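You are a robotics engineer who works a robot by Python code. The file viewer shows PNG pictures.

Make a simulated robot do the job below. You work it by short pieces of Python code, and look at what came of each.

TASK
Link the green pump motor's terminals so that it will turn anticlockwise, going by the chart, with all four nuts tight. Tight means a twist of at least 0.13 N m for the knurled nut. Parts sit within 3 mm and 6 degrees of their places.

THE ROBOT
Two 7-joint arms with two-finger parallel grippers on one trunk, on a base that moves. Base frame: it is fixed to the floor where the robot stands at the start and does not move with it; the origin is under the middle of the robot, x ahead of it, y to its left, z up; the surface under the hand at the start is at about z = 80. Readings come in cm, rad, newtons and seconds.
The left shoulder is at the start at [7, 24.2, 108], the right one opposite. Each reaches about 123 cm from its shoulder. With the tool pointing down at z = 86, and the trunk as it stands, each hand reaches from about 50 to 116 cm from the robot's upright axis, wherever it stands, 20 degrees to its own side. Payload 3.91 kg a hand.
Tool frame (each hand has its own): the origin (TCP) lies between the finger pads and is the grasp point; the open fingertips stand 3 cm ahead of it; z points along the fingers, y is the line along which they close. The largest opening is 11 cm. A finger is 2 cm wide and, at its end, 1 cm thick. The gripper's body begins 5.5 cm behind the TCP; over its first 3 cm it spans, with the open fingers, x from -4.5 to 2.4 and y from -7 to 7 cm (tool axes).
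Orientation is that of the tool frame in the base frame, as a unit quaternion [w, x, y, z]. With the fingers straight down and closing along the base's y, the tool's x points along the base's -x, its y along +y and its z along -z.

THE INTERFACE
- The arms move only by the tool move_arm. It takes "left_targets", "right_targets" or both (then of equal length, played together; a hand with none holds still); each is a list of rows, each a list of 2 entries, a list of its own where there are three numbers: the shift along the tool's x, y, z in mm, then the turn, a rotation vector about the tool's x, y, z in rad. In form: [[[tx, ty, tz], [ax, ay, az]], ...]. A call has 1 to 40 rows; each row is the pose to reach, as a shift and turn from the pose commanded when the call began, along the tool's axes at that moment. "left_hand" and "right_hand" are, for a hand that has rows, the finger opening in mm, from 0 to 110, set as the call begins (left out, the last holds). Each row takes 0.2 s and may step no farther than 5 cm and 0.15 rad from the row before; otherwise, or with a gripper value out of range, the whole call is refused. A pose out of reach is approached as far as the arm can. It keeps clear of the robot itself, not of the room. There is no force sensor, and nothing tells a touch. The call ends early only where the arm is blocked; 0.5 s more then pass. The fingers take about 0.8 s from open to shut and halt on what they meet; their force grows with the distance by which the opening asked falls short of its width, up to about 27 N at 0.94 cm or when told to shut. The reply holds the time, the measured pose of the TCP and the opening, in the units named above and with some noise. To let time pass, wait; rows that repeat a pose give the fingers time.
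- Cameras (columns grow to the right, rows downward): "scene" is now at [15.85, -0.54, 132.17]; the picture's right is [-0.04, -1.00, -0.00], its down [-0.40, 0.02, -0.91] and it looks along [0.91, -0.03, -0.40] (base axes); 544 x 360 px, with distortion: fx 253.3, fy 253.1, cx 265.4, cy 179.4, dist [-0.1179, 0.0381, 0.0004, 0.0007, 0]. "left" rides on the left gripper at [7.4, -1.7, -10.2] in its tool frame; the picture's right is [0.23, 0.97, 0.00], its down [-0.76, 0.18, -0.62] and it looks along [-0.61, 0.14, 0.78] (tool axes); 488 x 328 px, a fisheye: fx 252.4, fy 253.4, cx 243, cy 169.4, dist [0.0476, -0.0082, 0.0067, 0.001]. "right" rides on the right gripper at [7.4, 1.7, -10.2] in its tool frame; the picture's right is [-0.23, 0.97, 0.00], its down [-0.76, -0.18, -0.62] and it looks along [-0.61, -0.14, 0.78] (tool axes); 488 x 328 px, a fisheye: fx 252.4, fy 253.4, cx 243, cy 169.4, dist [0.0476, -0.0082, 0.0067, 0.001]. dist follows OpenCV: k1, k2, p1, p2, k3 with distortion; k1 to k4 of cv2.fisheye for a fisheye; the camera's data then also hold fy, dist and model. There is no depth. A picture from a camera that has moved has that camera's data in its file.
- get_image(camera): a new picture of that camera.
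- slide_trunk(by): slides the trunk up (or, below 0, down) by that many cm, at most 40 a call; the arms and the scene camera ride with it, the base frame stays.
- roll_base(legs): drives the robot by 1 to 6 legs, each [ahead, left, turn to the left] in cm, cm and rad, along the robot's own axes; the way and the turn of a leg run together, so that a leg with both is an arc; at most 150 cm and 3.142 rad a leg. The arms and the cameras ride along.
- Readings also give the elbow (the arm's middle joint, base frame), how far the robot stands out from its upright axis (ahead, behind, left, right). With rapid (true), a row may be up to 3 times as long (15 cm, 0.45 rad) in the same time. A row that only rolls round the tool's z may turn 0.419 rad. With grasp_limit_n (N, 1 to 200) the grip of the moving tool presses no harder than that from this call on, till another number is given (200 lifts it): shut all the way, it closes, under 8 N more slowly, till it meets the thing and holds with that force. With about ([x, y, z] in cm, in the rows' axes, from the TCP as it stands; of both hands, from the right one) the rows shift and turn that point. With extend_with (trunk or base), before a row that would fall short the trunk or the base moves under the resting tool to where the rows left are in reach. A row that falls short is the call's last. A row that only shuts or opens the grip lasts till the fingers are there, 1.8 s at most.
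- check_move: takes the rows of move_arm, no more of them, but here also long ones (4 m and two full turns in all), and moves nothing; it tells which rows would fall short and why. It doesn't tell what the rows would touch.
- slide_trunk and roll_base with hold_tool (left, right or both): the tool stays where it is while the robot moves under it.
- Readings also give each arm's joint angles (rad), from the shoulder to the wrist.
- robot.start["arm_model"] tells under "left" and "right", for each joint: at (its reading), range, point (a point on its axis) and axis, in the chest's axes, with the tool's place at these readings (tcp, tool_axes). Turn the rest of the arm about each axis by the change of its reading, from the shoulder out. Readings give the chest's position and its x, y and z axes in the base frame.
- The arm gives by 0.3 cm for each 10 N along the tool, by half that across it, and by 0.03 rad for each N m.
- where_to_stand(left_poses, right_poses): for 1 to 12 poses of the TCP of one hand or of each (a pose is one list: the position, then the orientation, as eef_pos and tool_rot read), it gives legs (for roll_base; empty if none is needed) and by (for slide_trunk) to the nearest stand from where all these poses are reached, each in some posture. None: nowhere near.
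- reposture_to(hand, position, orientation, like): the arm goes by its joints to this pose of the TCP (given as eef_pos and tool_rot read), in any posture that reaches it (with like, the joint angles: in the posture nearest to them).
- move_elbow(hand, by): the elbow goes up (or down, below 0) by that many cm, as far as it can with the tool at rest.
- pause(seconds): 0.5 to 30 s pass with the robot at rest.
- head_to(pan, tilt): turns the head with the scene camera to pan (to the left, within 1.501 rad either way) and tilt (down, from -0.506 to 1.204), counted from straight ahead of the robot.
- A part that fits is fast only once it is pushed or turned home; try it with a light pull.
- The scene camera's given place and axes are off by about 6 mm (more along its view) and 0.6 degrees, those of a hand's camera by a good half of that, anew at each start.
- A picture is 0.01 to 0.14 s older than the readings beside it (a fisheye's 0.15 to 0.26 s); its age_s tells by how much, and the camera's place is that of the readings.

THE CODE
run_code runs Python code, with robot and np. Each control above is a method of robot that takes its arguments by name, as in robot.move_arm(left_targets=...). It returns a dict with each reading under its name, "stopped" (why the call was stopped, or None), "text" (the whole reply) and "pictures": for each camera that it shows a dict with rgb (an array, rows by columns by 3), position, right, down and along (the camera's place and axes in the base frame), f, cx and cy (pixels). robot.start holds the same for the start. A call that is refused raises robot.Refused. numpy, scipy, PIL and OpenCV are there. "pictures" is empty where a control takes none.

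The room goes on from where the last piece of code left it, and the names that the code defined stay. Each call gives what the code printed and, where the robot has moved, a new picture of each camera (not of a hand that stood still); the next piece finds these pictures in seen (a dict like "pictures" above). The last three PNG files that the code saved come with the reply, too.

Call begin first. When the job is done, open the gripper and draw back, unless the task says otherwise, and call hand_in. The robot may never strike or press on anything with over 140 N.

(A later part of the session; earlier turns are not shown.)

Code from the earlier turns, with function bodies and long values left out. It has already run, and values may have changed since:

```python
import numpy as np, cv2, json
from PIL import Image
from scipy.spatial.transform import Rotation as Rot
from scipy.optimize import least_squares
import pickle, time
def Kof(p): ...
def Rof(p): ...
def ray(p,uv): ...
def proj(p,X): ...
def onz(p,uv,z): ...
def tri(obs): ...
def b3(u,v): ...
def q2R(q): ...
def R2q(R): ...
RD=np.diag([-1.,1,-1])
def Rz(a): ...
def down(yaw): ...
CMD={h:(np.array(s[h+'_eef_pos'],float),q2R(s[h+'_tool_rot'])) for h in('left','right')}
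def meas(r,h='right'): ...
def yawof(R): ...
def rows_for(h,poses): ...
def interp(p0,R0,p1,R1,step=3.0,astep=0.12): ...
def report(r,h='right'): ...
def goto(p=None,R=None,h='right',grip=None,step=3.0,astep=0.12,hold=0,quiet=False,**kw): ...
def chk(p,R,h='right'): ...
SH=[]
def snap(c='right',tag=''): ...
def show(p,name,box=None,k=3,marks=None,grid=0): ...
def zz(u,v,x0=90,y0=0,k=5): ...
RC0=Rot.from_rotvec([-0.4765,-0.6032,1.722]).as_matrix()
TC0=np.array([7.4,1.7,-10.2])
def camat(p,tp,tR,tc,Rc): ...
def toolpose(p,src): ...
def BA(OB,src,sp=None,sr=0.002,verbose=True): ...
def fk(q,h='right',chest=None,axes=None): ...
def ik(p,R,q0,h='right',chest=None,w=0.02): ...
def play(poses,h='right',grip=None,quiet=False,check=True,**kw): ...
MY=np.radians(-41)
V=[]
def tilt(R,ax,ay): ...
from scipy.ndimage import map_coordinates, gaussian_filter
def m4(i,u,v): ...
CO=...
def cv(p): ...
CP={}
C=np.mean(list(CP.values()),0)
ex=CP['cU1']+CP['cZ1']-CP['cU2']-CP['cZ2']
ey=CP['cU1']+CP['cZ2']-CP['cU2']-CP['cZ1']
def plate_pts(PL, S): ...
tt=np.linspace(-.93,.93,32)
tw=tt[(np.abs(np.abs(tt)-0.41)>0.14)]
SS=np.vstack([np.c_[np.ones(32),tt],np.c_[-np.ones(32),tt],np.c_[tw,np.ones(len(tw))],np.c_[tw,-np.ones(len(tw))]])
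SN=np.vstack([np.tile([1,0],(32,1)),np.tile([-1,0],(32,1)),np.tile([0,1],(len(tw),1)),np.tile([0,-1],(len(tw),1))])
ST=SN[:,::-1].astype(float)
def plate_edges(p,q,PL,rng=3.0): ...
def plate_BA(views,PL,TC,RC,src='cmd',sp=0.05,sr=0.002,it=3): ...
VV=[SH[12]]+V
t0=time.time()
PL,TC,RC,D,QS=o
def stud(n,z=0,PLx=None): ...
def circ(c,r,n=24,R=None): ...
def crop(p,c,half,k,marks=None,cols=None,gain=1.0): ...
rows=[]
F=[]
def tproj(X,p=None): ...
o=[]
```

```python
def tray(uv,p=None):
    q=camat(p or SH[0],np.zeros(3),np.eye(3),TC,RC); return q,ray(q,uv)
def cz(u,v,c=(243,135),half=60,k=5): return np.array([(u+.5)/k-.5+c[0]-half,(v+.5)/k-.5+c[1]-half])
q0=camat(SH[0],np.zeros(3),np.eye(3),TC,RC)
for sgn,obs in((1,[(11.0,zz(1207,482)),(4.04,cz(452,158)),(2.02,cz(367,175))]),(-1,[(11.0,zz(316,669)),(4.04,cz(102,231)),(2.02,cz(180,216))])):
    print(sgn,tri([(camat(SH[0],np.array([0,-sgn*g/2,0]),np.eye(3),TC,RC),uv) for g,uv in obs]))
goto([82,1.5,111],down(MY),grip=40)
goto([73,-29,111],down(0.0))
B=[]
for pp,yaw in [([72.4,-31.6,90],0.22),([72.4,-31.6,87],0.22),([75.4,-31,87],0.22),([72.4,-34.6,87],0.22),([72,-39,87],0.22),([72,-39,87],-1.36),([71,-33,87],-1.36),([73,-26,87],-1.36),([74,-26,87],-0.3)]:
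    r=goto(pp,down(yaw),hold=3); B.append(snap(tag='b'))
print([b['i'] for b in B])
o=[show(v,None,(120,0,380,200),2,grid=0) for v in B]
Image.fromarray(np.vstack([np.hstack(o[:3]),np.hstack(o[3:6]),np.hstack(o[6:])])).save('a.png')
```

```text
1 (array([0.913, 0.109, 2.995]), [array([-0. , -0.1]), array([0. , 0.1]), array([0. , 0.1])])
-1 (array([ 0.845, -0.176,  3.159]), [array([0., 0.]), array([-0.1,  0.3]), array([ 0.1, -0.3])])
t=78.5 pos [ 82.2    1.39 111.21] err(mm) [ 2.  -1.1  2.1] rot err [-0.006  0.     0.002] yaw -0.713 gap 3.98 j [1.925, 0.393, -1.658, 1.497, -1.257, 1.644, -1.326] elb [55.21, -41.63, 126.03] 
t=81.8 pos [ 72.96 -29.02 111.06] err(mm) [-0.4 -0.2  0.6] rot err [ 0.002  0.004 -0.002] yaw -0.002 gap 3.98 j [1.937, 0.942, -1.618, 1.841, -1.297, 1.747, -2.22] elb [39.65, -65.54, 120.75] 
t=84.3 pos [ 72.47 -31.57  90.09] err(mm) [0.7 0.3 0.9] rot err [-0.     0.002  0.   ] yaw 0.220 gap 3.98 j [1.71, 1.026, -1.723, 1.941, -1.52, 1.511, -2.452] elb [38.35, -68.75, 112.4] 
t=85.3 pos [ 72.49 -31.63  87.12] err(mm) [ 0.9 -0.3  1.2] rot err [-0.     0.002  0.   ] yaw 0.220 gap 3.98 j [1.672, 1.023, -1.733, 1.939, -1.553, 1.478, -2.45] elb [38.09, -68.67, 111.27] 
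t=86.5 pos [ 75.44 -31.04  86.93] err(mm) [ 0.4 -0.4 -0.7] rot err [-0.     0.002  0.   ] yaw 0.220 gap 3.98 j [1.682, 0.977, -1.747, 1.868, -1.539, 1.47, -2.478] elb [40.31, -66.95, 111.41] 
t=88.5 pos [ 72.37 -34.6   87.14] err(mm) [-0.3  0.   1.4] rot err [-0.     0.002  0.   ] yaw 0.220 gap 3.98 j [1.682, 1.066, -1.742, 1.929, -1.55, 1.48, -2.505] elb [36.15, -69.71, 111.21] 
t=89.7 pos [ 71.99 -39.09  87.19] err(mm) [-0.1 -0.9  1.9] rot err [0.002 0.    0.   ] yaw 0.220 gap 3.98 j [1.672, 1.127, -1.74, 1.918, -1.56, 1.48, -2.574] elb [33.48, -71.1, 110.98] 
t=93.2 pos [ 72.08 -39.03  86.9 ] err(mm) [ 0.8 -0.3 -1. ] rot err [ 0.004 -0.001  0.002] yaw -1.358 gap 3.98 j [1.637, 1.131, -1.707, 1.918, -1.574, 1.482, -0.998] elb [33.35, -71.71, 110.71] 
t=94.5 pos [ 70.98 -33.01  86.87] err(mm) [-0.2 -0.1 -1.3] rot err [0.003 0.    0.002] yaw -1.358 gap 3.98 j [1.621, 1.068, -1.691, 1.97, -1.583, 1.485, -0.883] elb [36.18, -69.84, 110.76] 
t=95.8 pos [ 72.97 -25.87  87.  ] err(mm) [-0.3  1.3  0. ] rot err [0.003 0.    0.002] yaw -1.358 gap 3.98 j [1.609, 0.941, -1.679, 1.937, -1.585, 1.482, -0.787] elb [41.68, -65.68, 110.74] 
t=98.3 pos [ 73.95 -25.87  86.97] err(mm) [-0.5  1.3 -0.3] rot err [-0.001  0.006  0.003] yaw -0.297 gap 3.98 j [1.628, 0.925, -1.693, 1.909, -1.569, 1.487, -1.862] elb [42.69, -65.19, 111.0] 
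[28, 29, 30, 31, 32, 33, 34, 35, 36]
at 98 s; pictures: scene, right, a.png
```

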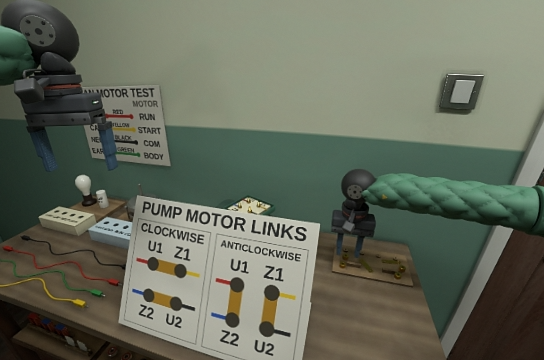

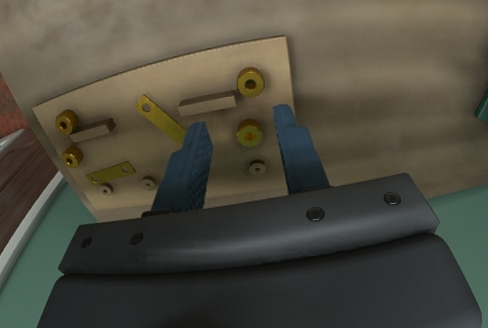

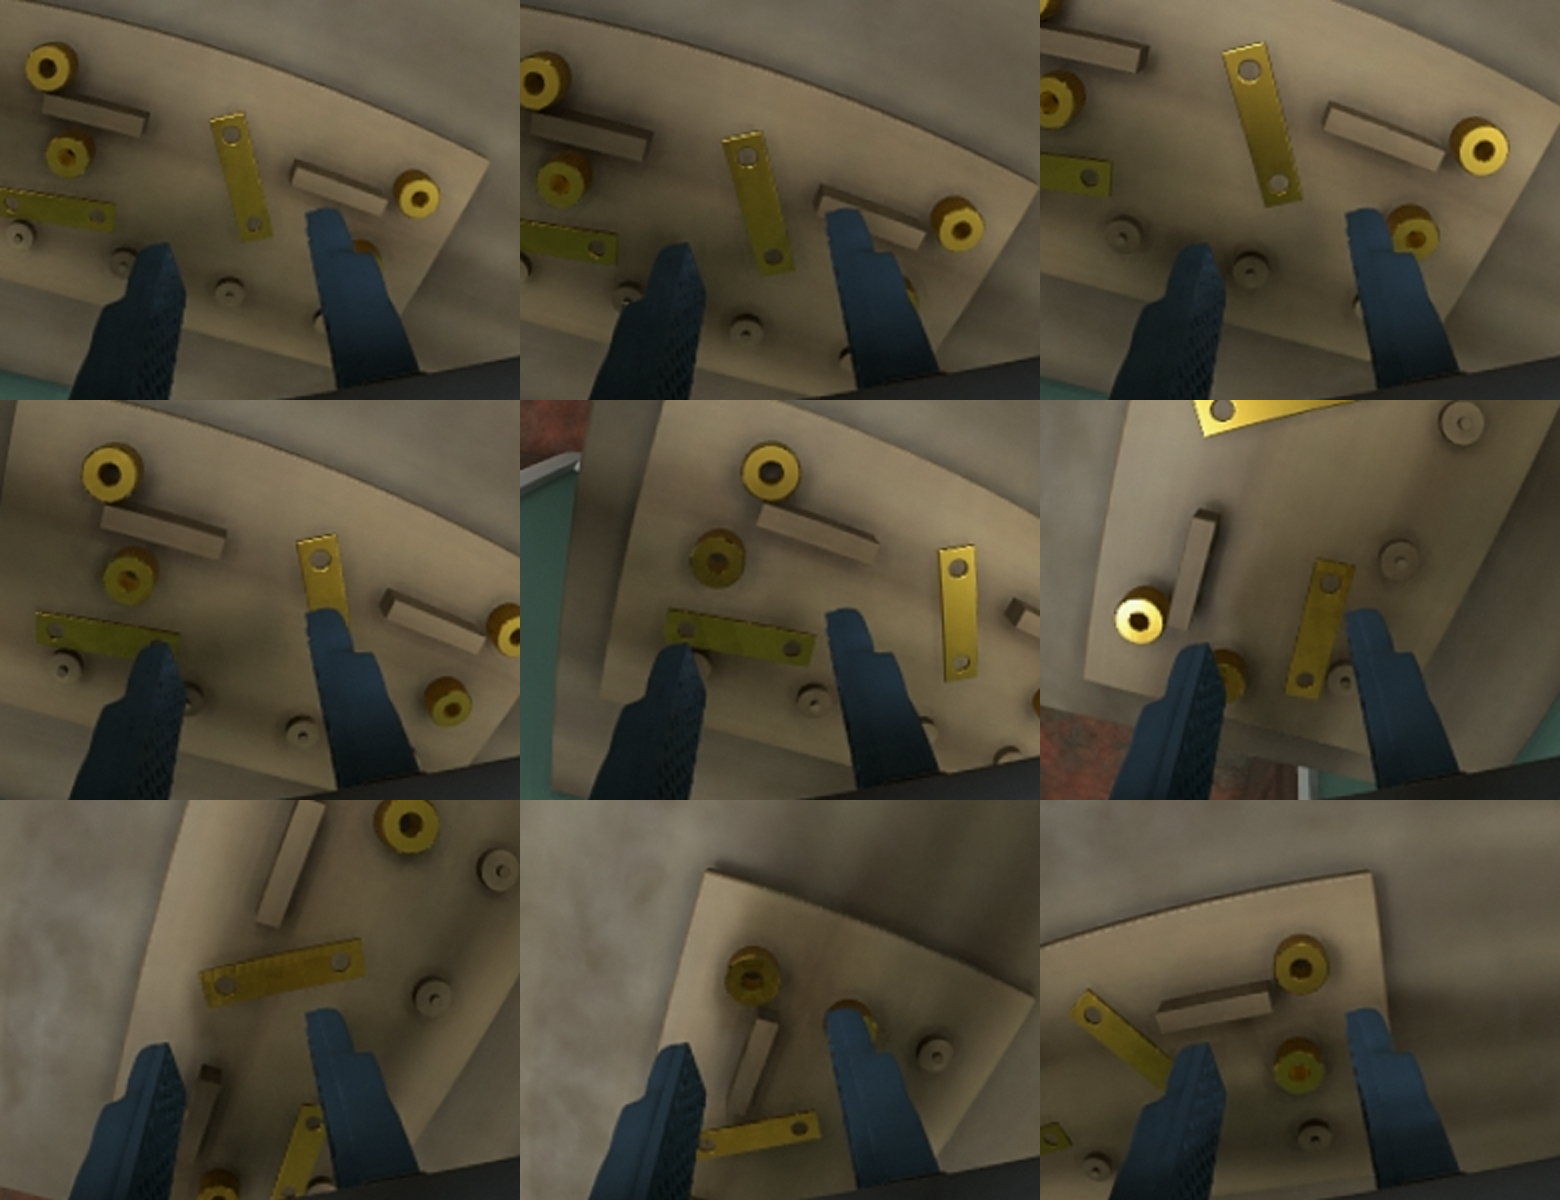

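```python
def ortho(q,c,half,z,ppc=60,yaw=0.):
    hx,hy=(half,half) if np.isscalar(half) else half
    xs=np.arange(hx,-hx,-1/ppc); ys=np.arange(hy,-hy,-1/ppc)
    X,Y=np.meshgrid(xs,ys,indexing='ij'); P=np.c_[X.ravel(),Y.ravel(),0*X.ravel()]@Rz(yaw).T+[c[0],c[1],z]
    uv=proj(q,P).astype(np.float32).reshape(X.shape+(2,))
    im=cv2.remap(q['rgb'],uv[...,0],uv[...,1],cv2.INTER_CUBIC)
    def topx(W):
        L=(np.atleast_2d(W)[:,:2]-np.array(c[:2]))@Rz(yaw)[:2,:2]; return np.c_[(hy-L[:,1])*ppc,(hx-L[:,0])*ppc]
    return im,topx
def yel(rgb):
    f=rgb.astype(float); return 0.72*f[...,1]-f[...,2]+0.1*(f[...,0]-f[...,1])
# link model in its own frame: outline points, outward normals (away from brass)
def link_model(L=5.6,W=1.35,rh=0.33,d=2.0):
    P=[];N=[]
    for x in np.linspace(-L/2+.25,L/2-.25,22):
        for s_ in(-1,1): P.append([x,s_*W/2,0]);N.append([0,s_,0])
    for y in np.linspace(-W/2+.22,W/2-.22,5):
        for s_ in(-1,1): P.append([s_*L/2,y,0]);N.append([s_,0,0])
    for s_ in(-1,1):
        for a in np.linspace(0,2*np.pi,12,endpoint=False):
            P.append([s_*d+rh*np.cos(a),rh*np.sin(a),0]);N.append([-np.cos(a),-np.sin(a),0])
    return np.array(P),np.array(N,float)
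def edges(g,q,X,N,rng=2.0,thr=9,lomax=9,w=18,ok=None):
    uv=proj(q,X); o=proj(q,X+N*.01)-uv
    T=np.cross(N,[0,0,1.]); t=proj(q,X+T*.01)-uv; t/=np.linalg.norm(t,axis=1)[:,None]
    n=np.c_[t[:,1],-t[:,0]]; n*=np.sign((n*o).sum(1))[:,None]
    ds=np.arange(-rng-2.5,rng+2.51,.1); out=[]
    for k in range(len(X)):
        if not(7<uv[k,0]<480 and 7<uv[k,1]<320): continue
        if ok is not None and not ok[int(round(uv[k,1])),int(round(uv[k,0]))]: continue
        pr=np.mean([map_coordinates(g,((uv[k]+w_*t[k])[None]+ds[:,None]*n[k])[:,::-1].T,order=1) for w_ in(-.6,0,.6)],0)
        dv=pr[:-20]-pr[20:]; j=np.argmax(dv[15:-15])+25
        hi_,lo_=pr[j-w-5:j-w].mean(),pr[j+w:j+w+5].mean()
        if hi_-lo_<thr or lo_>lomax: continue
        fr=np.clip((pr[j-w:j+w+1]-lo_)/(hi_-lo_),-.1,1.1); d=ds[j-w]+np.trapezoid(fr,dx=.1)
        out.append((k,*(uv[k]+d*n[k]),*n[k]))
    return np.array(out).reshape(-1,5)
def notfinger(p,dil=5):
    f=cv2.GaussianBlur(p['rgb'].astype(float),(0,0),.8); m=((f[...,2]>f[...,0]*1.25+3)&(f[...,2]>f[...,1]*0.95)).astype(np.uint8)
    return cv2.dilate(m,np.ones((dil,dil),np.uint8))==0
def rob(r): return np.sign(r)*np.sqrt(np.log1p(r**2))
def link_BA(views,inits,shape=(5.6,1.35,.33),z=80.5,sp=.06):
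    nl=len(inits); x=np.r_[np.ravel(inits),z,shape,np.zeros(6*len(views))]; o_=3*nl
    def geo(x):
        P,N=link_model(*x[o_+1:o_+4]); X=np.vstack([P@Rz(x[3*i+2]).T+[x[3*i],x[3*i+1],x[o_]] for i in range(nl)]); NN=np.vstack([N@Rz(x[3*i+2]).T for i in range(nl)])
        D=x[o_+4:].reshape(-1,6)
        return X,NN,[camat(p,p['cp']+d[:3],Rot.from_rotvec(d[3:]).as_matrix()@p['cR'],TC,RC) for p,d in zip(views,D)],D
    for it in range(4):
        X,NN,qs,D=geo(x); Es=[edges(yel(q['rgb']),q,X,NN,[4,3,1.5,1][it],ok=notfinger(q)) for q in qs]
        def f(x,full=False):
            X,NN,qs,D=geo(x)
            res=np.concatenate([((proj(q,X)[E[:,0].astype(int)]-E[:,1:3])*E[:,3:]).sum(1) for q,E in zip(qs,Es)])
            return res if full else np.r_[rob(res/(.8 if it==0 else .3)),(D/np.array([sp]*3+[.002]*3)).ravel()]
        o=least_squares(f,x,x_scale='jac'); x=o.x
    print([len(E) for E in Es],'mad',np.median(np.abs(f(x,True))).round(3)); print(x[:o_+4]); print(geo(x)[3][:,:3].T*10)
    return x[:o_+4],geo(x)[2]
xl,QB=link_BA(B,[[72.55,-31.6,.22],[73.5,-40.0,1.36]],z=80.6)
im,topx=ortho(QB[0],(72.5,-33),(8,12),xl[6],60); im=np.clip(im*1.5,0,255).astype(np.uint8)
P,N=link_model(*xl[7:10])
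for i in range(2):
    for u,v in topx(P@Rz(xl[3*i+2]).T+[xl[3*i],xl[3*i+1],0]): cv2.circle(im,(int(u),int(v)),1,(255,0,255),-1)
for x_ in range(65,81):
    for y_ in range(-45,-21):
        u,v=topx([x_,y_])[0]; cv2.circle(im,(int(u),int(v)),2 if x_%5==0 and y_%5==0 else 1,(0,255,255),-1)
Image.fromarray(im).save('a.png')
```

```text
[153, 154, 154, 101, 153, 95, 140, 63, 133] mad 0.146
[ 72.329 -31.615   0.217  73.283 -39.909   1.349  80.775   5.614   1.406   0.31 ]
[[-0.242 -0.009 -0.254 -0.803  1.228  0.696 -0.219 -0.346 -0.048]
 [ 0.414  0.85  -0.334 -0.774  0.084 -0.066 -0.928  0.06   0.691]
 [ 0.037  0.805 -0.208  0.594  1.519 -0.574 -1.388 -0.518 -0.266]]
at 98 s; pictures: a.png
```

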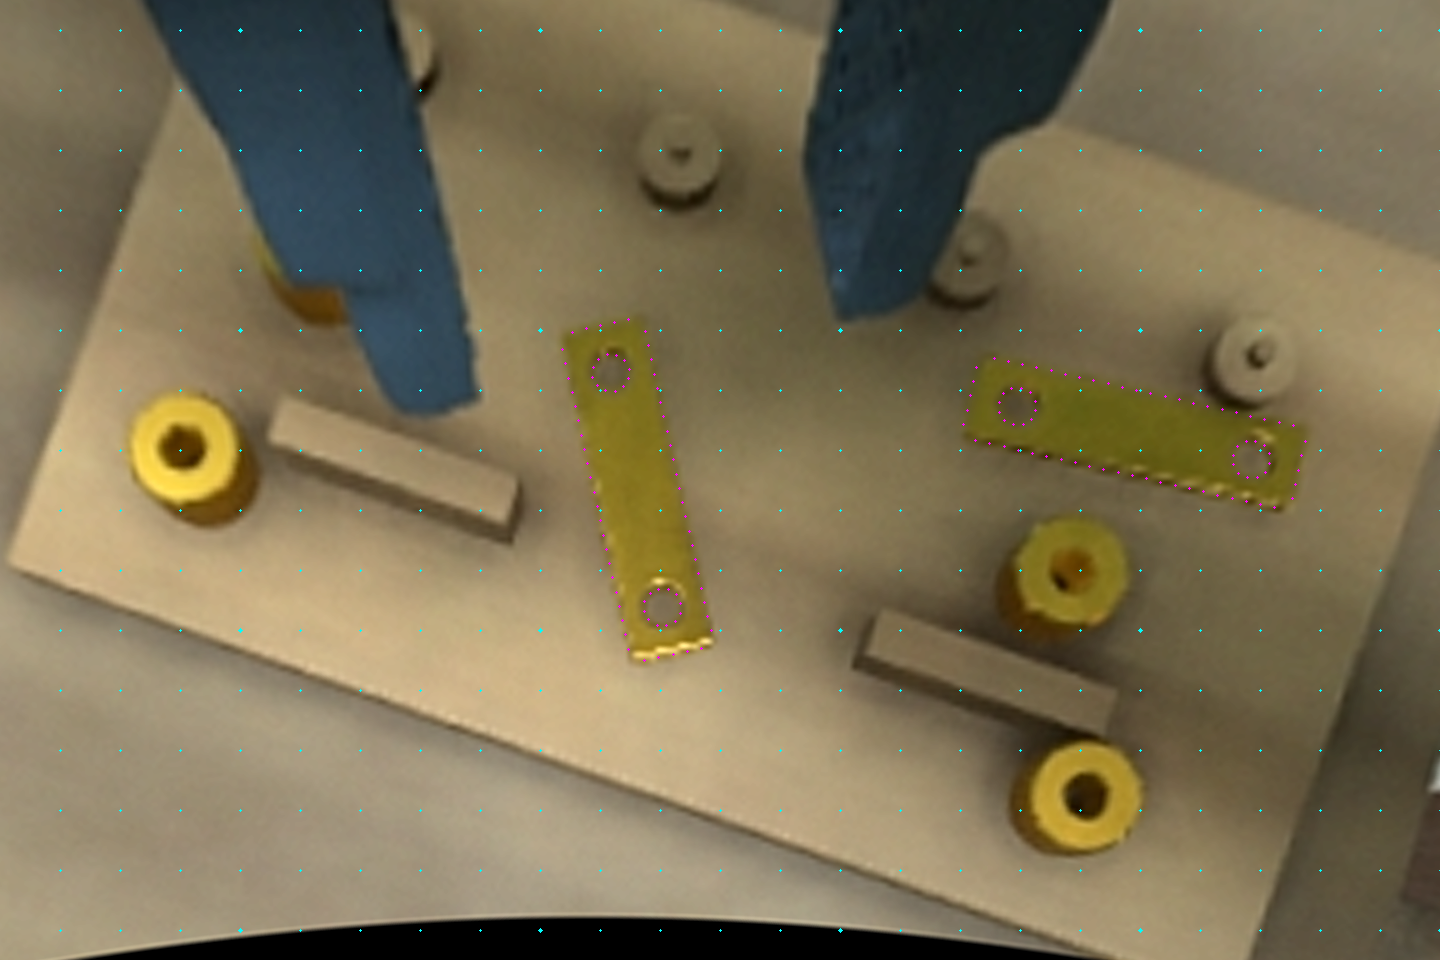

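```python
LS=(5.6,1.4,.315); ZL=xl[6]
def fit_link(q,init,z=None,freez=False,rngs=(4,2.5,1.5,1),thr=9,lomax=9):
    z=ZL if z is None else z
    P,N=link_model(*LS); x=np.r_[init,z]; g=yel(q['rgb']); ok=notfinger(q)
    def geo(x): return P@Rz(x[2]).T+[x[0],x[1],x[3]],N@Rz(x[2]).T
    for it,rg in enumerate(rngs):
        E=edges(g,q,*geo(x),rg,ok=ok,thr=thr,lomax=lomax)
        f=lambda x:np.r_[rob(((proj(q,geo(x)[0])[E[:,0].astype(int)]-E[:,1:3])*E[:,3:]).sum(1)/(.8 if it==0 else .3)),(x[3]-z)/(1 if freez else .001)]
        o=least_squares(f,x,x_scale='jac'); x=o.x
    return x,proj(q,geo(x)[0]),E,np.median(np.abs(o.fun))*.3
L1=xl[:3].copy(); L2=xl[3:6].copy()
def ldir(L): return np.array([np.cos(L[2]),np.sin(L[2]),0])
def finger_foot(tp,tR,gap):
    return [tp+np.array([[x,s_*(gap/2+w),3] for x,w in[(-1,0),(1,0),(1,1),(-1,1)]])@tR.T for s_ in(-1,1)]
def plan(q,c,z,tp,tR,gap,half=(5,5),ppc=80,extra=None,gain=1.5):
    im,topx=ortho(q,c,half,z,ppc); im=np.clip(im*gain,0,255).astype(np.uint8)
    for F_ in finger_foot(np.array(tp),tR,gap): cv2.polylines(im,[topx(F_).round().astype(np.int32)],True,(0,255,255),1)
    if extra is not None:
        for u,v in topx(extra): cv2.circle(im,(int(u),int(v)),1,(255,0,255),-1)
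    return im
G1=np.r_[L1[:2],0]+1.5*ldir(L1)
goto([G1[0],G1[1],87],down(L1[2]),grip=20)
r=goto([G1[0],G1[1],85.0],down(L1[2]),hold=4); p=snap(tag='l1'); q=cv(p)
x,uv,E,mad=fit_link(q,L1); print(x,len(E),mad); print(fit_link(q,L1,freez=True)[0])
print('link centre in tool',p['cR'].T@(np.r_[x[:2],x[3]]-p['cp']),'dyaw',x[2]-yawof(p['cR']))
Image.fromarray(np.hstack([crop(p,(240,100),80,5,[uv,E[:,1:3]],gain=1.5),plan(QB[1],L1,80.65,p['cp'],p['cR'],2.0)])).save('a.png')
```

```text
t=99.7 pos [ 73.69 -31.43  87.06] err(mm) [-1.  -1.4  0.6] rot err [ 0.002  0.002 -0.001] yaw 0.216 gap 2.01 j [1.602, 1.005, -1.679, 1.906, -1.585, 1.485, -2.459] elb [38.89, -67.83, 111.21] 
t=100.8 pos [ 73.67 -31.23  85.04] err(mm) [-1.2  0.6  0.4] rot err [-0.     0.002 -0.003] yaw 0.214 gap 2.01 j [1.578, 1.002, -1.686, 1.901, -1.607, 1.463, -2.454] elb [39.25, -67.55, 109.94] 
[ 72.33  -31.681   0.221  80.775] 78 0.14430498163648786
[ 72.294 -31.677   0.221  80.853]
link centre in tool [ 1.514 -0.065  4.225] dyaw 0.004309922582441145
at 101 s; pictures: scene, right, a.png
```

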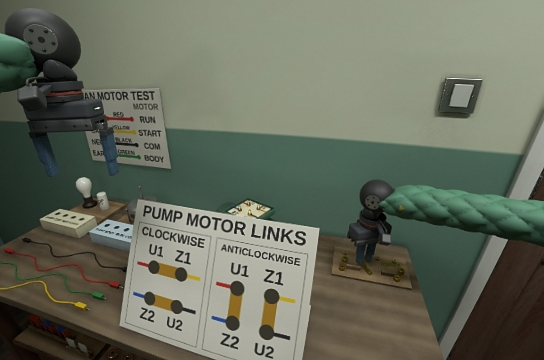

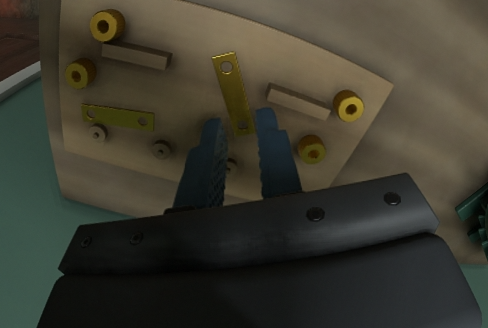

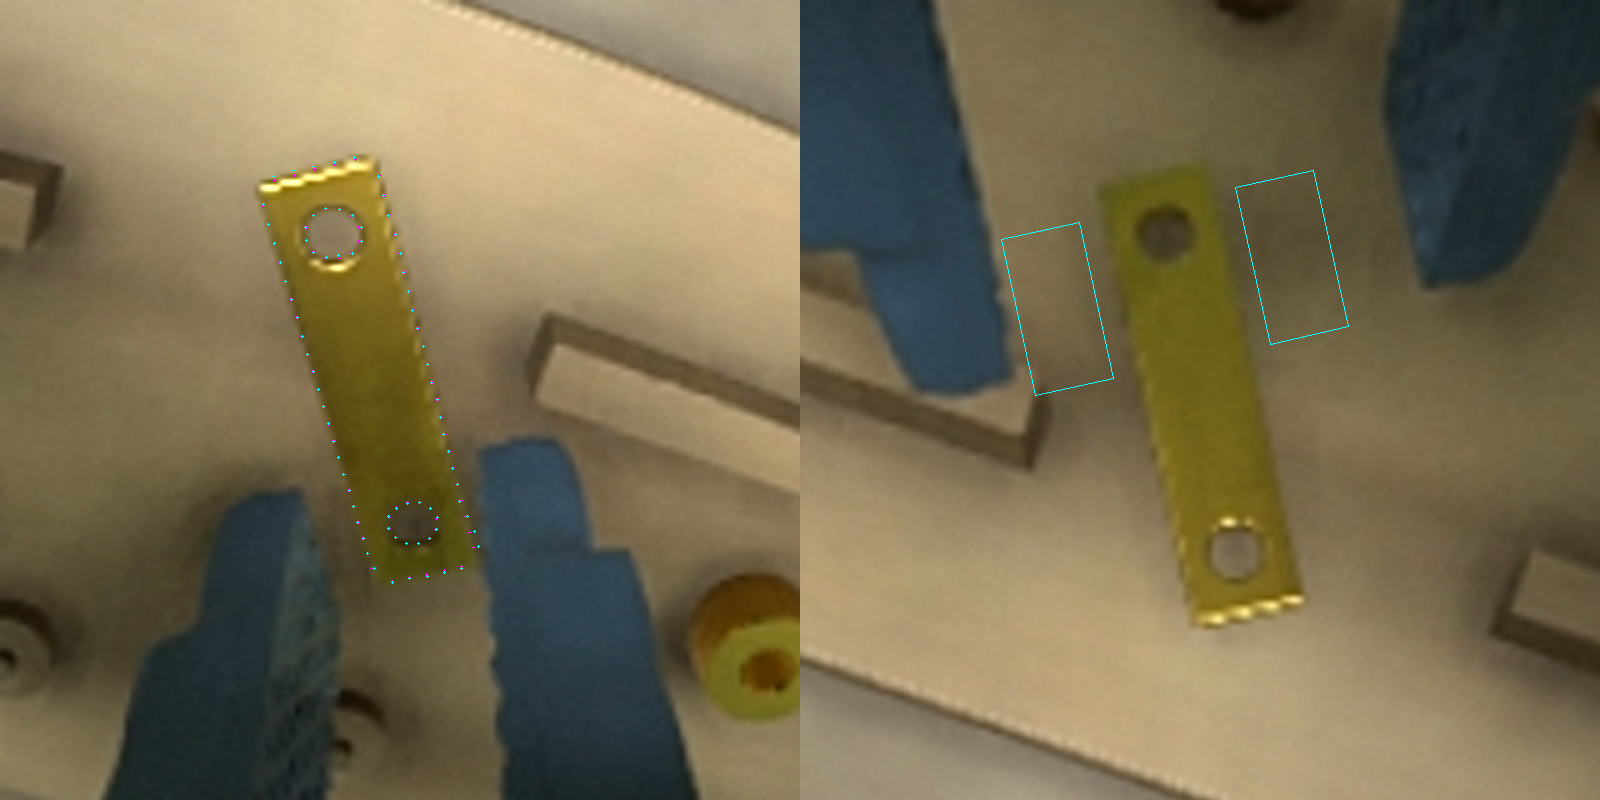

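```python
def bodymask():
    m=np.zeros((328,488),np.uint8); cv2.fillPoly(m,[np.array([[0,235],[70,212],[430,158],[488,158],[488,328],[0,328]])],1); return m>0
BM=bodymask()
def flow_move(pa,pb,z,rad=9,center=None,rot=False):
    # true camera displacement from pa to pb (world mm), from features near plane z
    qa=cv(pa); ga,gb=[cv2.cvtColor(x['rgb'],cv2.COLOR_RGB2GRAY) for x in(pa,pb)]
    gb=np.clip(gb*(ga[:150].mean()/gb[:150].mean()),0,255).astype(np.uint8)
    m=(notfinger(pa,25)&notfinger(pb,25)&~BM).astype(np.uint8); m[:10]=0
    c=cv2.goodFeaturesToTrack(ga,200,0.01,5,mask=m,blockSize=5).reshape(-1,2)
    X=onz(qa,c,z); ce=pa['cp'][:2] if center is None else np.array(center[:2]); k=np.linalg.norm(X[:,:2]-ce,axis=1)<rad; c,X=c[k],X[k]
    g0=proj(cv(pb),X).astype(np.float32)
    c2,st,_=cv2.calcOpticalFlowPyrLK(ga,gb,c.astype(np.float32),g0.copy(),winSize=(13,13),maxLevel=1,flags=cv2.OPTFLOW_USE_INITIAL_FLOW,criteria=(3,50,1e-3))
    k=st.ravel()>0; X,c2=X[k],c2[k]
    def f(d): return np.r_[rob((proj(camat(pb,pb['cp']+d[:3],Rot.from_rotvec(d[3:]).as_matrix()@pb['cR'],TC,RC),X)-c2).ravel()/.15),d[3:]/(.002 if rot else 1e-5)]
    o=least_squares(f,np.zeros(6),x_scale='jac')
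    return (pb['cp']+o.x[:3]-pa['cp'])*10,o.x[3:],len(X)
G1=np.r_[x[:2],0]+1.65*ldir(x); Y1=x[2]
r=goto([G1[0],G1[1],84.3],down(Y1),hold=3,quiet=True); pa=snap(tag='l1'); tot=np.zeros(3)
print('link in tool',pa['cR'].T@(fit_link(cv(pa),L1)[0][[0,1,3]]-pa['cp']))
for z in (84.1,83.9,83.8,83.7,83.6,83.5):
    r=goto([G1[0],G1[1],z],hold=3,quiet=True); pb=snap(tag='l1'); d,ro,n=flow_move(pa,pb,80.9); tot+=d
    print(z,'step',d,n,'tot',tot,'tcp',r['right_eef_pos'],r['right_joint angles']); dz=(pb['cp']-pa['cp'])[2]*10; pa=pb
    if tot[2]-(z-84.3)*10>0.9: print('touch'); break
Image.fromarray(crop(pb,(240,110),70,6,gain=1.5)).save('a.png')
```

```text
link in tool [ 1.671 -0.036  3.525]
84.1 step [-0.011 -0.965 -2.568] 79 tot [-0.011 -0.965 -2.568] tcp [73.96, -31.1, 84.06] [1.566, 0.998, -1.689, 1.894, -1.616, 1.454, -2.466]
83.9 step [ 0.009  0.258 -1.542] 77 tot [-0.003 -0.708 -4.11 ] tcp [73.9, -31.13, 84.01] [1.564, 0.998, -1.689, 1.894, -1.618, 1.452, -2.466]
83.8 step [-0.076  0.127 -1.496] 82 tot [-0.079 -0.581 -5.606] tcp [73.98, -31.34, 83.88] [1.562, 0.998, -1.689, 1.894, -1.62, 1.45, -2.464]
83.7 step [0.725 0.146 0.025] 80 tot [ 0.647 -0.435 -5.581] tcp [74.06, -31.14, 83.87] [1.56, 0.997, -1.689, 1.892, -1.621, 1.449, -2.466]
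83.6 step [ 0.009 -0.002 -0.029] 85 tot [ 0.656 -0.437 -5.61 ] tcp [74.06, -31.14, 83.87] [1.56, 0.997, -1.689, 1.892, -1.621, 1.449, -2.466]
touch
at 106 s; pictures: scene, right, a.png
```

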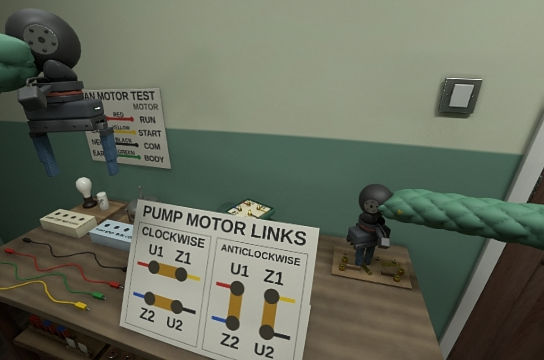

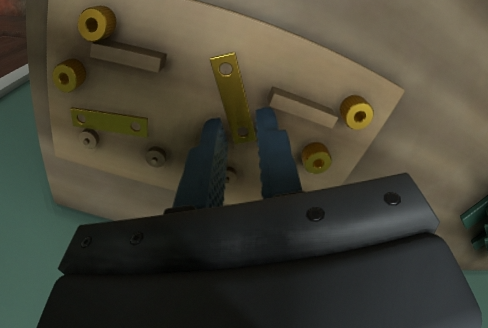

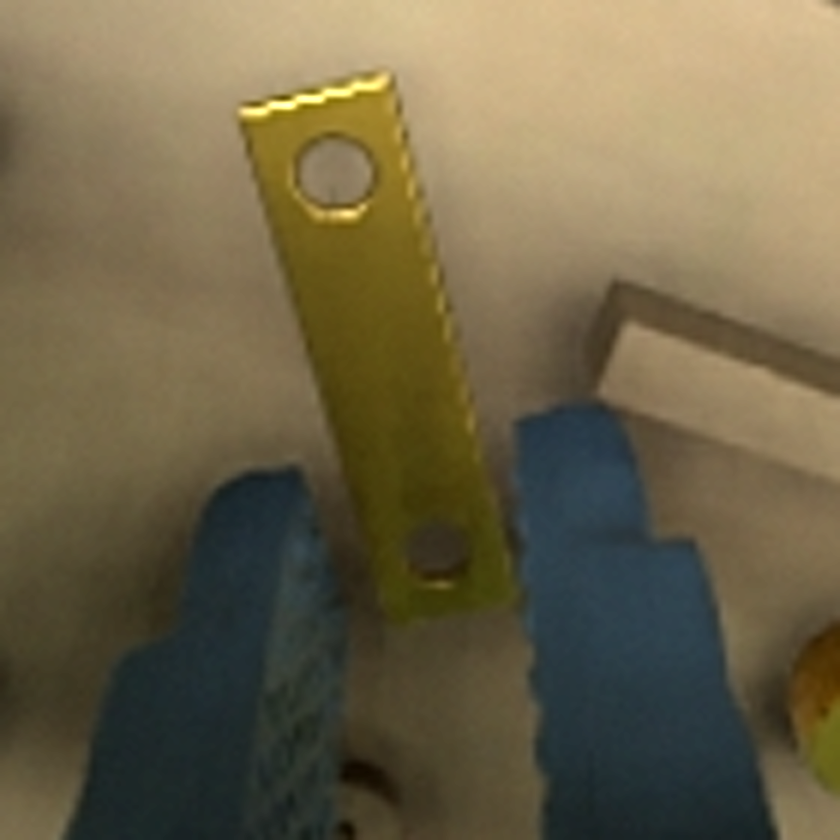

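```python
r=goto([G1[0],G1[1],83.65],grip=0,hold=8,grasp_limit_n=18); pa=snap(tag='l1')
r=goto([G1[0],G1[1],85.5],step=.4,hold=3); pb=snap(tag='l1')
Image.fromarray(np.hstack([crop(pa,(240,110),70,6,gain=1.5),crop(pb,(240,110),70,6,gain=1.5)])).save('a.png')
```

```text
t=109.0 pos [ 74.03 -31.18  83.81] err(mm) [0.9 1.4 1.6] rot err [ 0.    -0.002 -0.001] yaw 0.220 gap 1.37 j [1.56, 0.998, -1.689, 1.894, -1.623, 1.447, -2.464] elb [39.58, -68.11, 109.33] 
t=110.7 pos [ 73.98 -31.11  85.52] err(mm) [0.4 2.1 0.2] rot err [0.    0.    0.003] yaw 0.224 gap 1.37 j [1.576, 1.0, -1.676, 1.899, -1.607, 1.47, -2.464] elb [39.24, -67.65, 109.84]
at 111 s; pictures: scene, right, a.png
```

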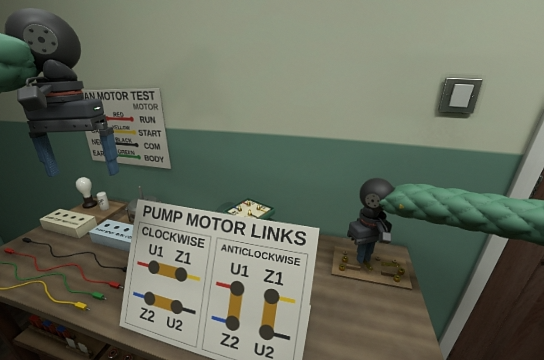

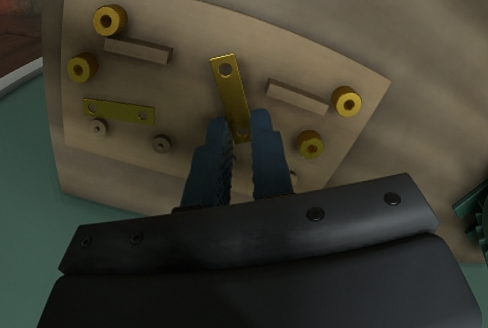

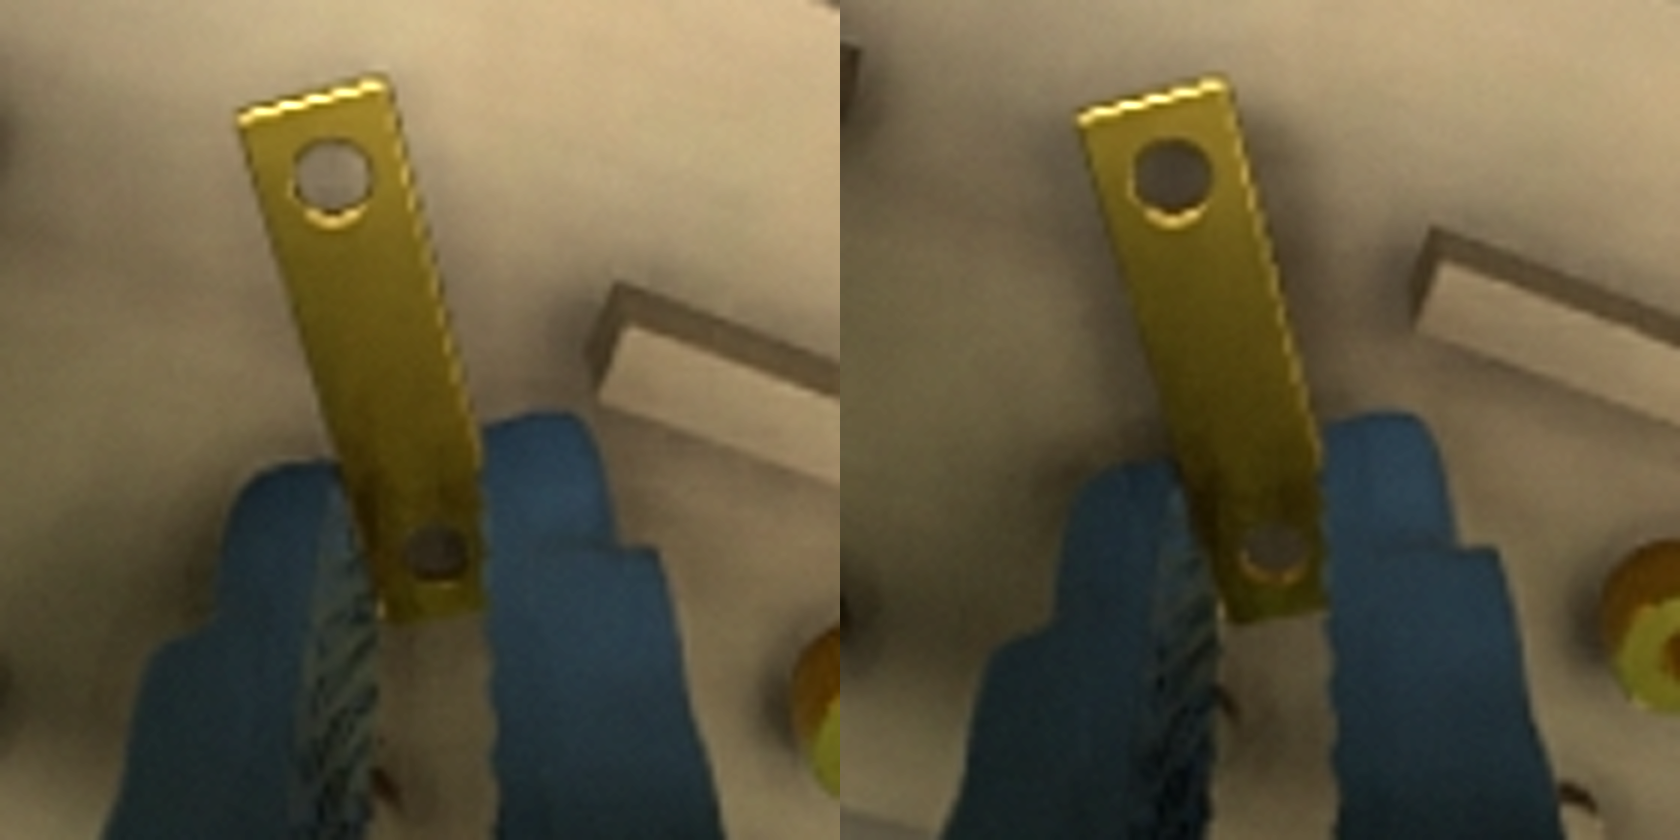

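```python
def tq(p): return camat(p,np.array([0,0,0.]),RD,TC,RC)   # pseudo-world: TCP at origin, yaw 0
xh,uv,E,mad=fit_link(tq(pb),[-1.67,0,0],z=-2.97); print('in hand',xh,len(E),mad, fit_link(tq(pb),[-1.67,0,0],z=-2.97,freez=True)[0])
def plate_fix(p,rng=(4,1.5,1.2),sr=0.0015):
    # true tool pose in the model frame of the plate
    d=np.zeros(6); X=plate_pts(PL,SS)
    cam=lambda d:camat(p,p['cp']+d[:3],Rot.from_rotvec(d[3:]).as_matrix()@p['cR'],TC,RC)
    for rg in rng:
        E=plate_edges(p,cam(d),PL,rg)
        f=lambda d:np.r_[rob(((proj(cam(d),X[E[:,0].astype(int)])-E[:,1:3])*E[:,3:]).sum(1)/.15),d[:3]/.15,d[3:5]/sr,d[5]/.005]
        o=least_squares(f,d,x_scale='jac'); d=o.x
    sd=np.sqrt(np.diag(np.linalg.inv(o.jac.T@o.jac)))
    return dict(p=p['cp']+d[:3],R=Rot.from_rotvec(d[3:]).as_matrix()@p['cR'],d=d,q=cam(d),n=len(E),E=E,sd=sd,mad=np.median(np.abs(o.fun))*.15)
PX=Rz(PL[3])[:,0]; PY=Rz(PL[3])[:,1]; ZP=PL[2]
T1=(stud('Z2')+stud('U1'))/2; tgt=T1-Rz(PL[3])@np.r_[xh[:2],0]
goto([G1[0],G1[1],111],step=2.5)
goto([tgt[0],tgt[1],111],down(PL[3]),step=2.5)
r=goto([tgt[0],tgt[1],ZP+1.7+3+1.0],step=1.5,hold=4); p=snap(tag='p1')
fx=plate_fix(p); print(fx['d'],fx['n'],fx['sd'],fx['mad'])
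xh2,uv,E,mad=fit_link(tq(p),xh[:3],z=-2.97,lomax=0); print('in hand',xh2,len(E),mad)
Image.fromarray(crop(p,(230,95),90,6,[uv,fx['E'][:,1:3]]+[proj(fx['q'],np.vstack([circ(stud(n,1.7),.25,12) for n in('U2','Z2','U1','Z1')]))],gain=1.2)).save('a.png')
```

```text
in hand [-1.702 -0.01  -0.004 -2.97 ] 68 0.2353307988659487 [-1.767  0.01  -0.005 -2.837]
t=113.4 pos [ 74.03 -31.3  110.99] err(mm) [ 0.9  0.2 -0.1] rot err [-0.     0.002  0.001] yaw 0.222 gap 1.37 j [1.847, 0.97, -1.543, 1.831, -1.356, 1.772, -2.478] elb [39.39, -66.89, 119.74] 
t=116.9 pos [ 86.36   2.92 110.87] err(mm) [ 1.1  0.5 -1.3] rot err [ 0.002 -0.001  0.004] yaw -0.700 gap 1.37 j [1.852, 0.335, -1.604, 1.375, -1.33, 1.669, -1.393] elb [57.18, -38.67, 124.42] 
t=120.0 pos [ 86.41   2.76 100.62] err(mm) [ 1.6 -1.1 -0.1] rot err [ 0.002 -0.001  0.004] yaw -0.700 gap 1.37 j [1.765, 0.354, -1.662, 1.435, -1.396, 1.564, -1.368] elb [58.01, -39.27, 119.77] 
[ 0.065  0.133 -0.062  0.     0.     0.002] 82 [0.008 0.008 0.011 0.001 0.001 0.001] 0.05790148339650072
in hand [-1.708 -0.009  0.001 -2.97 ] 55 0.15561455787668446
at 120 s; pictures: scene, right, a.png
```

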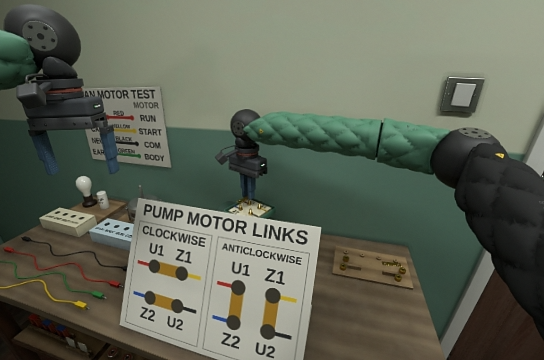

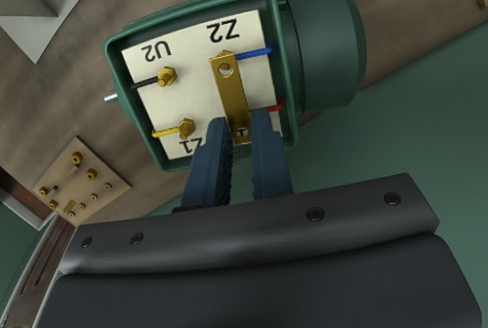

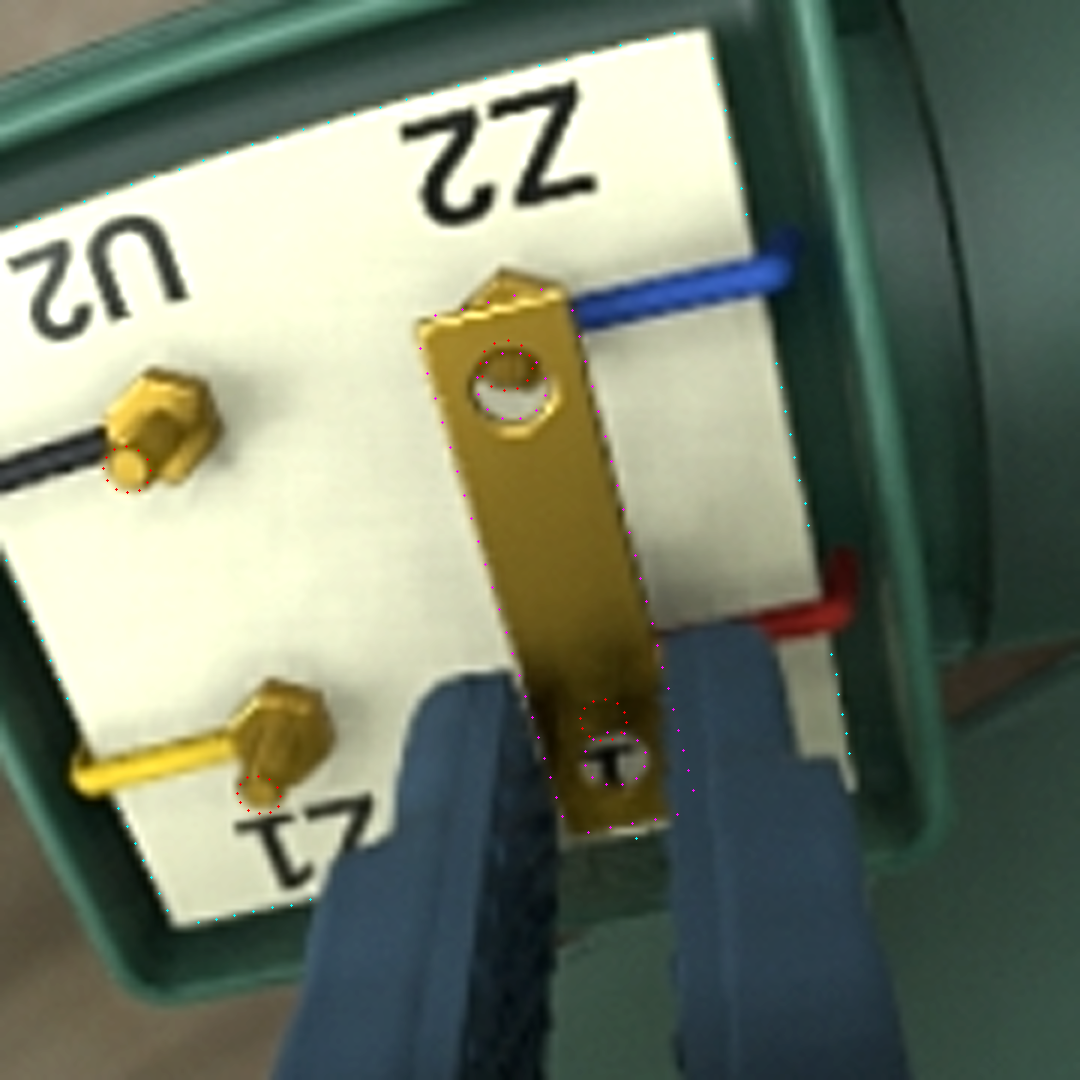

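```python
def hand2world(fx,X): return fx['p']+(fx['R']@RD.T@np.atleast_2d(X).T).T
def link_state(pair,xh):
    p=snap(tag='pl'); fx=plate_fix(p)
    H=hand2world(fx,[np.r_[xh[:2],xh[3]]+s_*2*ldir(xh) for s_ in(-1,1)])
    S=np.array([stud(n,1.7) for n in pair]); e=H-S
    dy=np.arctan2(*(H[1]-H[0])[1::-1])-np.arctan2(*(S[1]-S[0])[1::-1])
    print('hole-stud mm',np.round(e@Rz(PL[3])*10,2).tolist(),'dyaw %.4f'%dy,'n',fx['n'],'d',fx['d'])
    return p,fx,e,dy
def servo_link(pair,xh,h,tol=.022,n=8):
    for i in range(n):
        p,fx,e,dy=link_state(pair,xh)
        if np.linalg.norm(e[:,:2],axis=1).max()<tol and abs(e[:,2].mean()-h)<.1: return p,fx
        pc,Rc=CMD['right']; c=e.mean(0)-[0,0,h]; g=1 if i==0 else .7
        dy_=dy*g if abs(dy)>.004 else 0
        mid=np.mean([stud(k) for k in pair],0); arm=pc-mid; arm[2]=0
        goto(pc-c*g+(Rz(-dy_)@arm-arm),Rz(-dy_)@Rc,hold=3,quiet=True)
    return link_state(pair,xh)[:2]
xh=np.array([-1.72,-0.005,-0.002,-2.94])
p,fx=servo_link(('Z2','U1'),xh,0.35)
def linkview(p,fx): return crop(p,(232,100),55,8,[proj(fx['q'],np.vstack([circ(stud(n,1.7),.2,12) for n in('U2','Z2','U1','Z1')]))],gain=1.4)
Image.fromarray(linkview(p,fx)).save('a.png')
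```

```text
hole-stud mm [[-0.56, 1.44, 10.0], [-0.56, 1.45, 9.98]] dyaw 0.0003 n 83 d [ 0.066  0.132 -0.062  0.     0.     0.002]
hole-stud mm [[0.6, -0.61, 3.57], [0.6, -0.61, 3.56]] dyaw 0.0002 n 84 d [ 0.069  0.047 -0.055  0.001 -0.     0.002]
hole-stud mm [[-0.83, -0.27, 2.94], [-0.83, -0.25, 2.93]] dyaw 0.0005 n 85 d [-0.012  0.106 -0.113  0.001 -0.     0.003]
hole-stud mm [[0.5, -0.72, 3.53], [0.5, -0.7, 3.52]] dyaw 0.0005 n 84 d [ 0.004  0.01  -0.093  0.001 -0.     0.002]
hole-stud mm [[-0.12, 0.32, 3.84], [-0.12, 0.33, 3.86]] dyaw 0.0002 n 78 d [ 0.016  0.069 -0.058  0.    -0.001  0.002]
hole-stud mm [[-0.1, 0.32, 3.79], [-0.1, 0.34, 3.76]] dyaw 0.0005 n 83 d [ 0.03   0.091 -0.043  0.001  0.     0.002]
hole-stud mm [[0.59, -0.36, 4.14], [0.59, -0.35, 4.11]] dyaw 0.0002 n 83 d [0.048 0.015 0.011 0.001 0.001 0.002]
hole-stud mm [[-0.12, -0.77, 3.58], [-0.12, -0.77, 3.59]] dyaw 0.0002 n 83 d [-0.021 -0.015  0.003  0.    -0.     0.002]
hole-stud mm [[-0.17, -0.76, 3.58], [-0.17, -0.77, 3.59]] dyaw -0.0001 n 80 d [-0.066 -0.048  0.009  0.    -0.001  0.002]
at 127 s; pictures: scene, right, a.png
```

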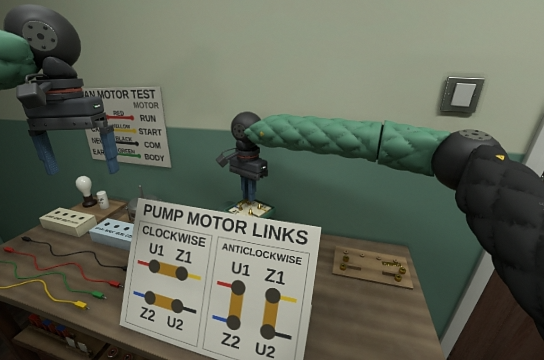

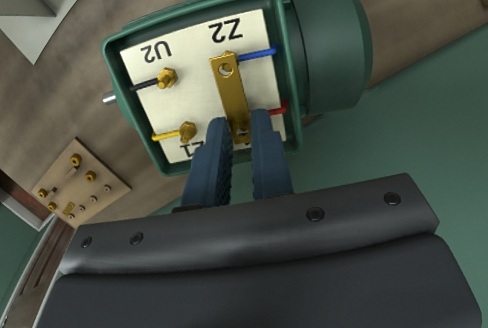

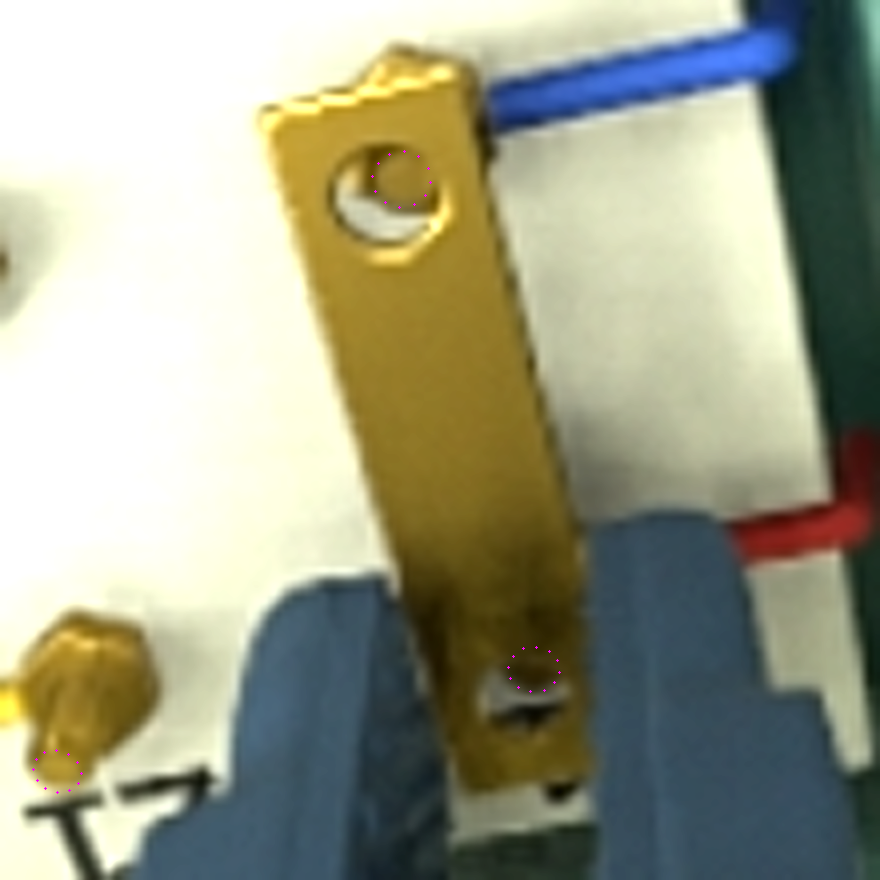

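```python
def inhand_shift(p0,p1,pts):
    ga,gb=[cv2.cvtColor(x['rgb'],cv2.COLOR_RGB2GRAY) for x in(p0,p1)]
    c=np.array(pts,np.float32).reshape(-1,2)
    c2,st,_=cv2.calcOpticalFlowPyrLK(ga,gb,c,None,winSize=(11,11),maxLevel=1); return np.round(c2-c,2).tolist()
pref=p; pair=('Z2','U1')
base=tgt.copy(); base[:2]=(np.array([*T1[:2],0])-Rz(PL[3])@np.r_[xh[:2],0])[:2]-np.array([0.02,0.05])
corner=proj(tq(p),[np.r_[xh[:2],xh[3]]+Rz(xh[2])@np.array(c_) for c_ in([-2.8,-.7,0],[-1.2,-.7,0])])
ims=[]
for h in (0.15,0.0,-0.2,-0.4):
    goto([base[0],base[1],ZP+1.7+2.94+h+0.03],hold=3,quiet=True)
    p,fx,e,dy=link_state(pair,xh); sh=inhand_shift(pref,p,corner); print('   ',h,sh); ims.append(cv2.resize(linkview(p,fx),None,fx=.5,fy=.5,interpolation=cv2.INTER_AREA))
    if abs(sh[0][1])>0.8 or np.linalg.norm(e[:,:2],axis=1).max()>.11: break
Image.fromarray(np.hstack(ims)).save('a.png'); Image.fromarray(linkview(p,fx)).save('b.png')
```

```text
hole-stud mm [[-0.3, -0.26, 1.51], [-0.3, -0.25, 1.48]] dyaw 0.0004 n 84 d [-0.016  0.051 -0.032  0.001  0.     0.002]
    0.15 [[-1.8799999952316284, -2.059999942779541], [-5.789999961853027, -18.739999771118164]]
at 128 s; pictures: scene, a.png, b.png
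```

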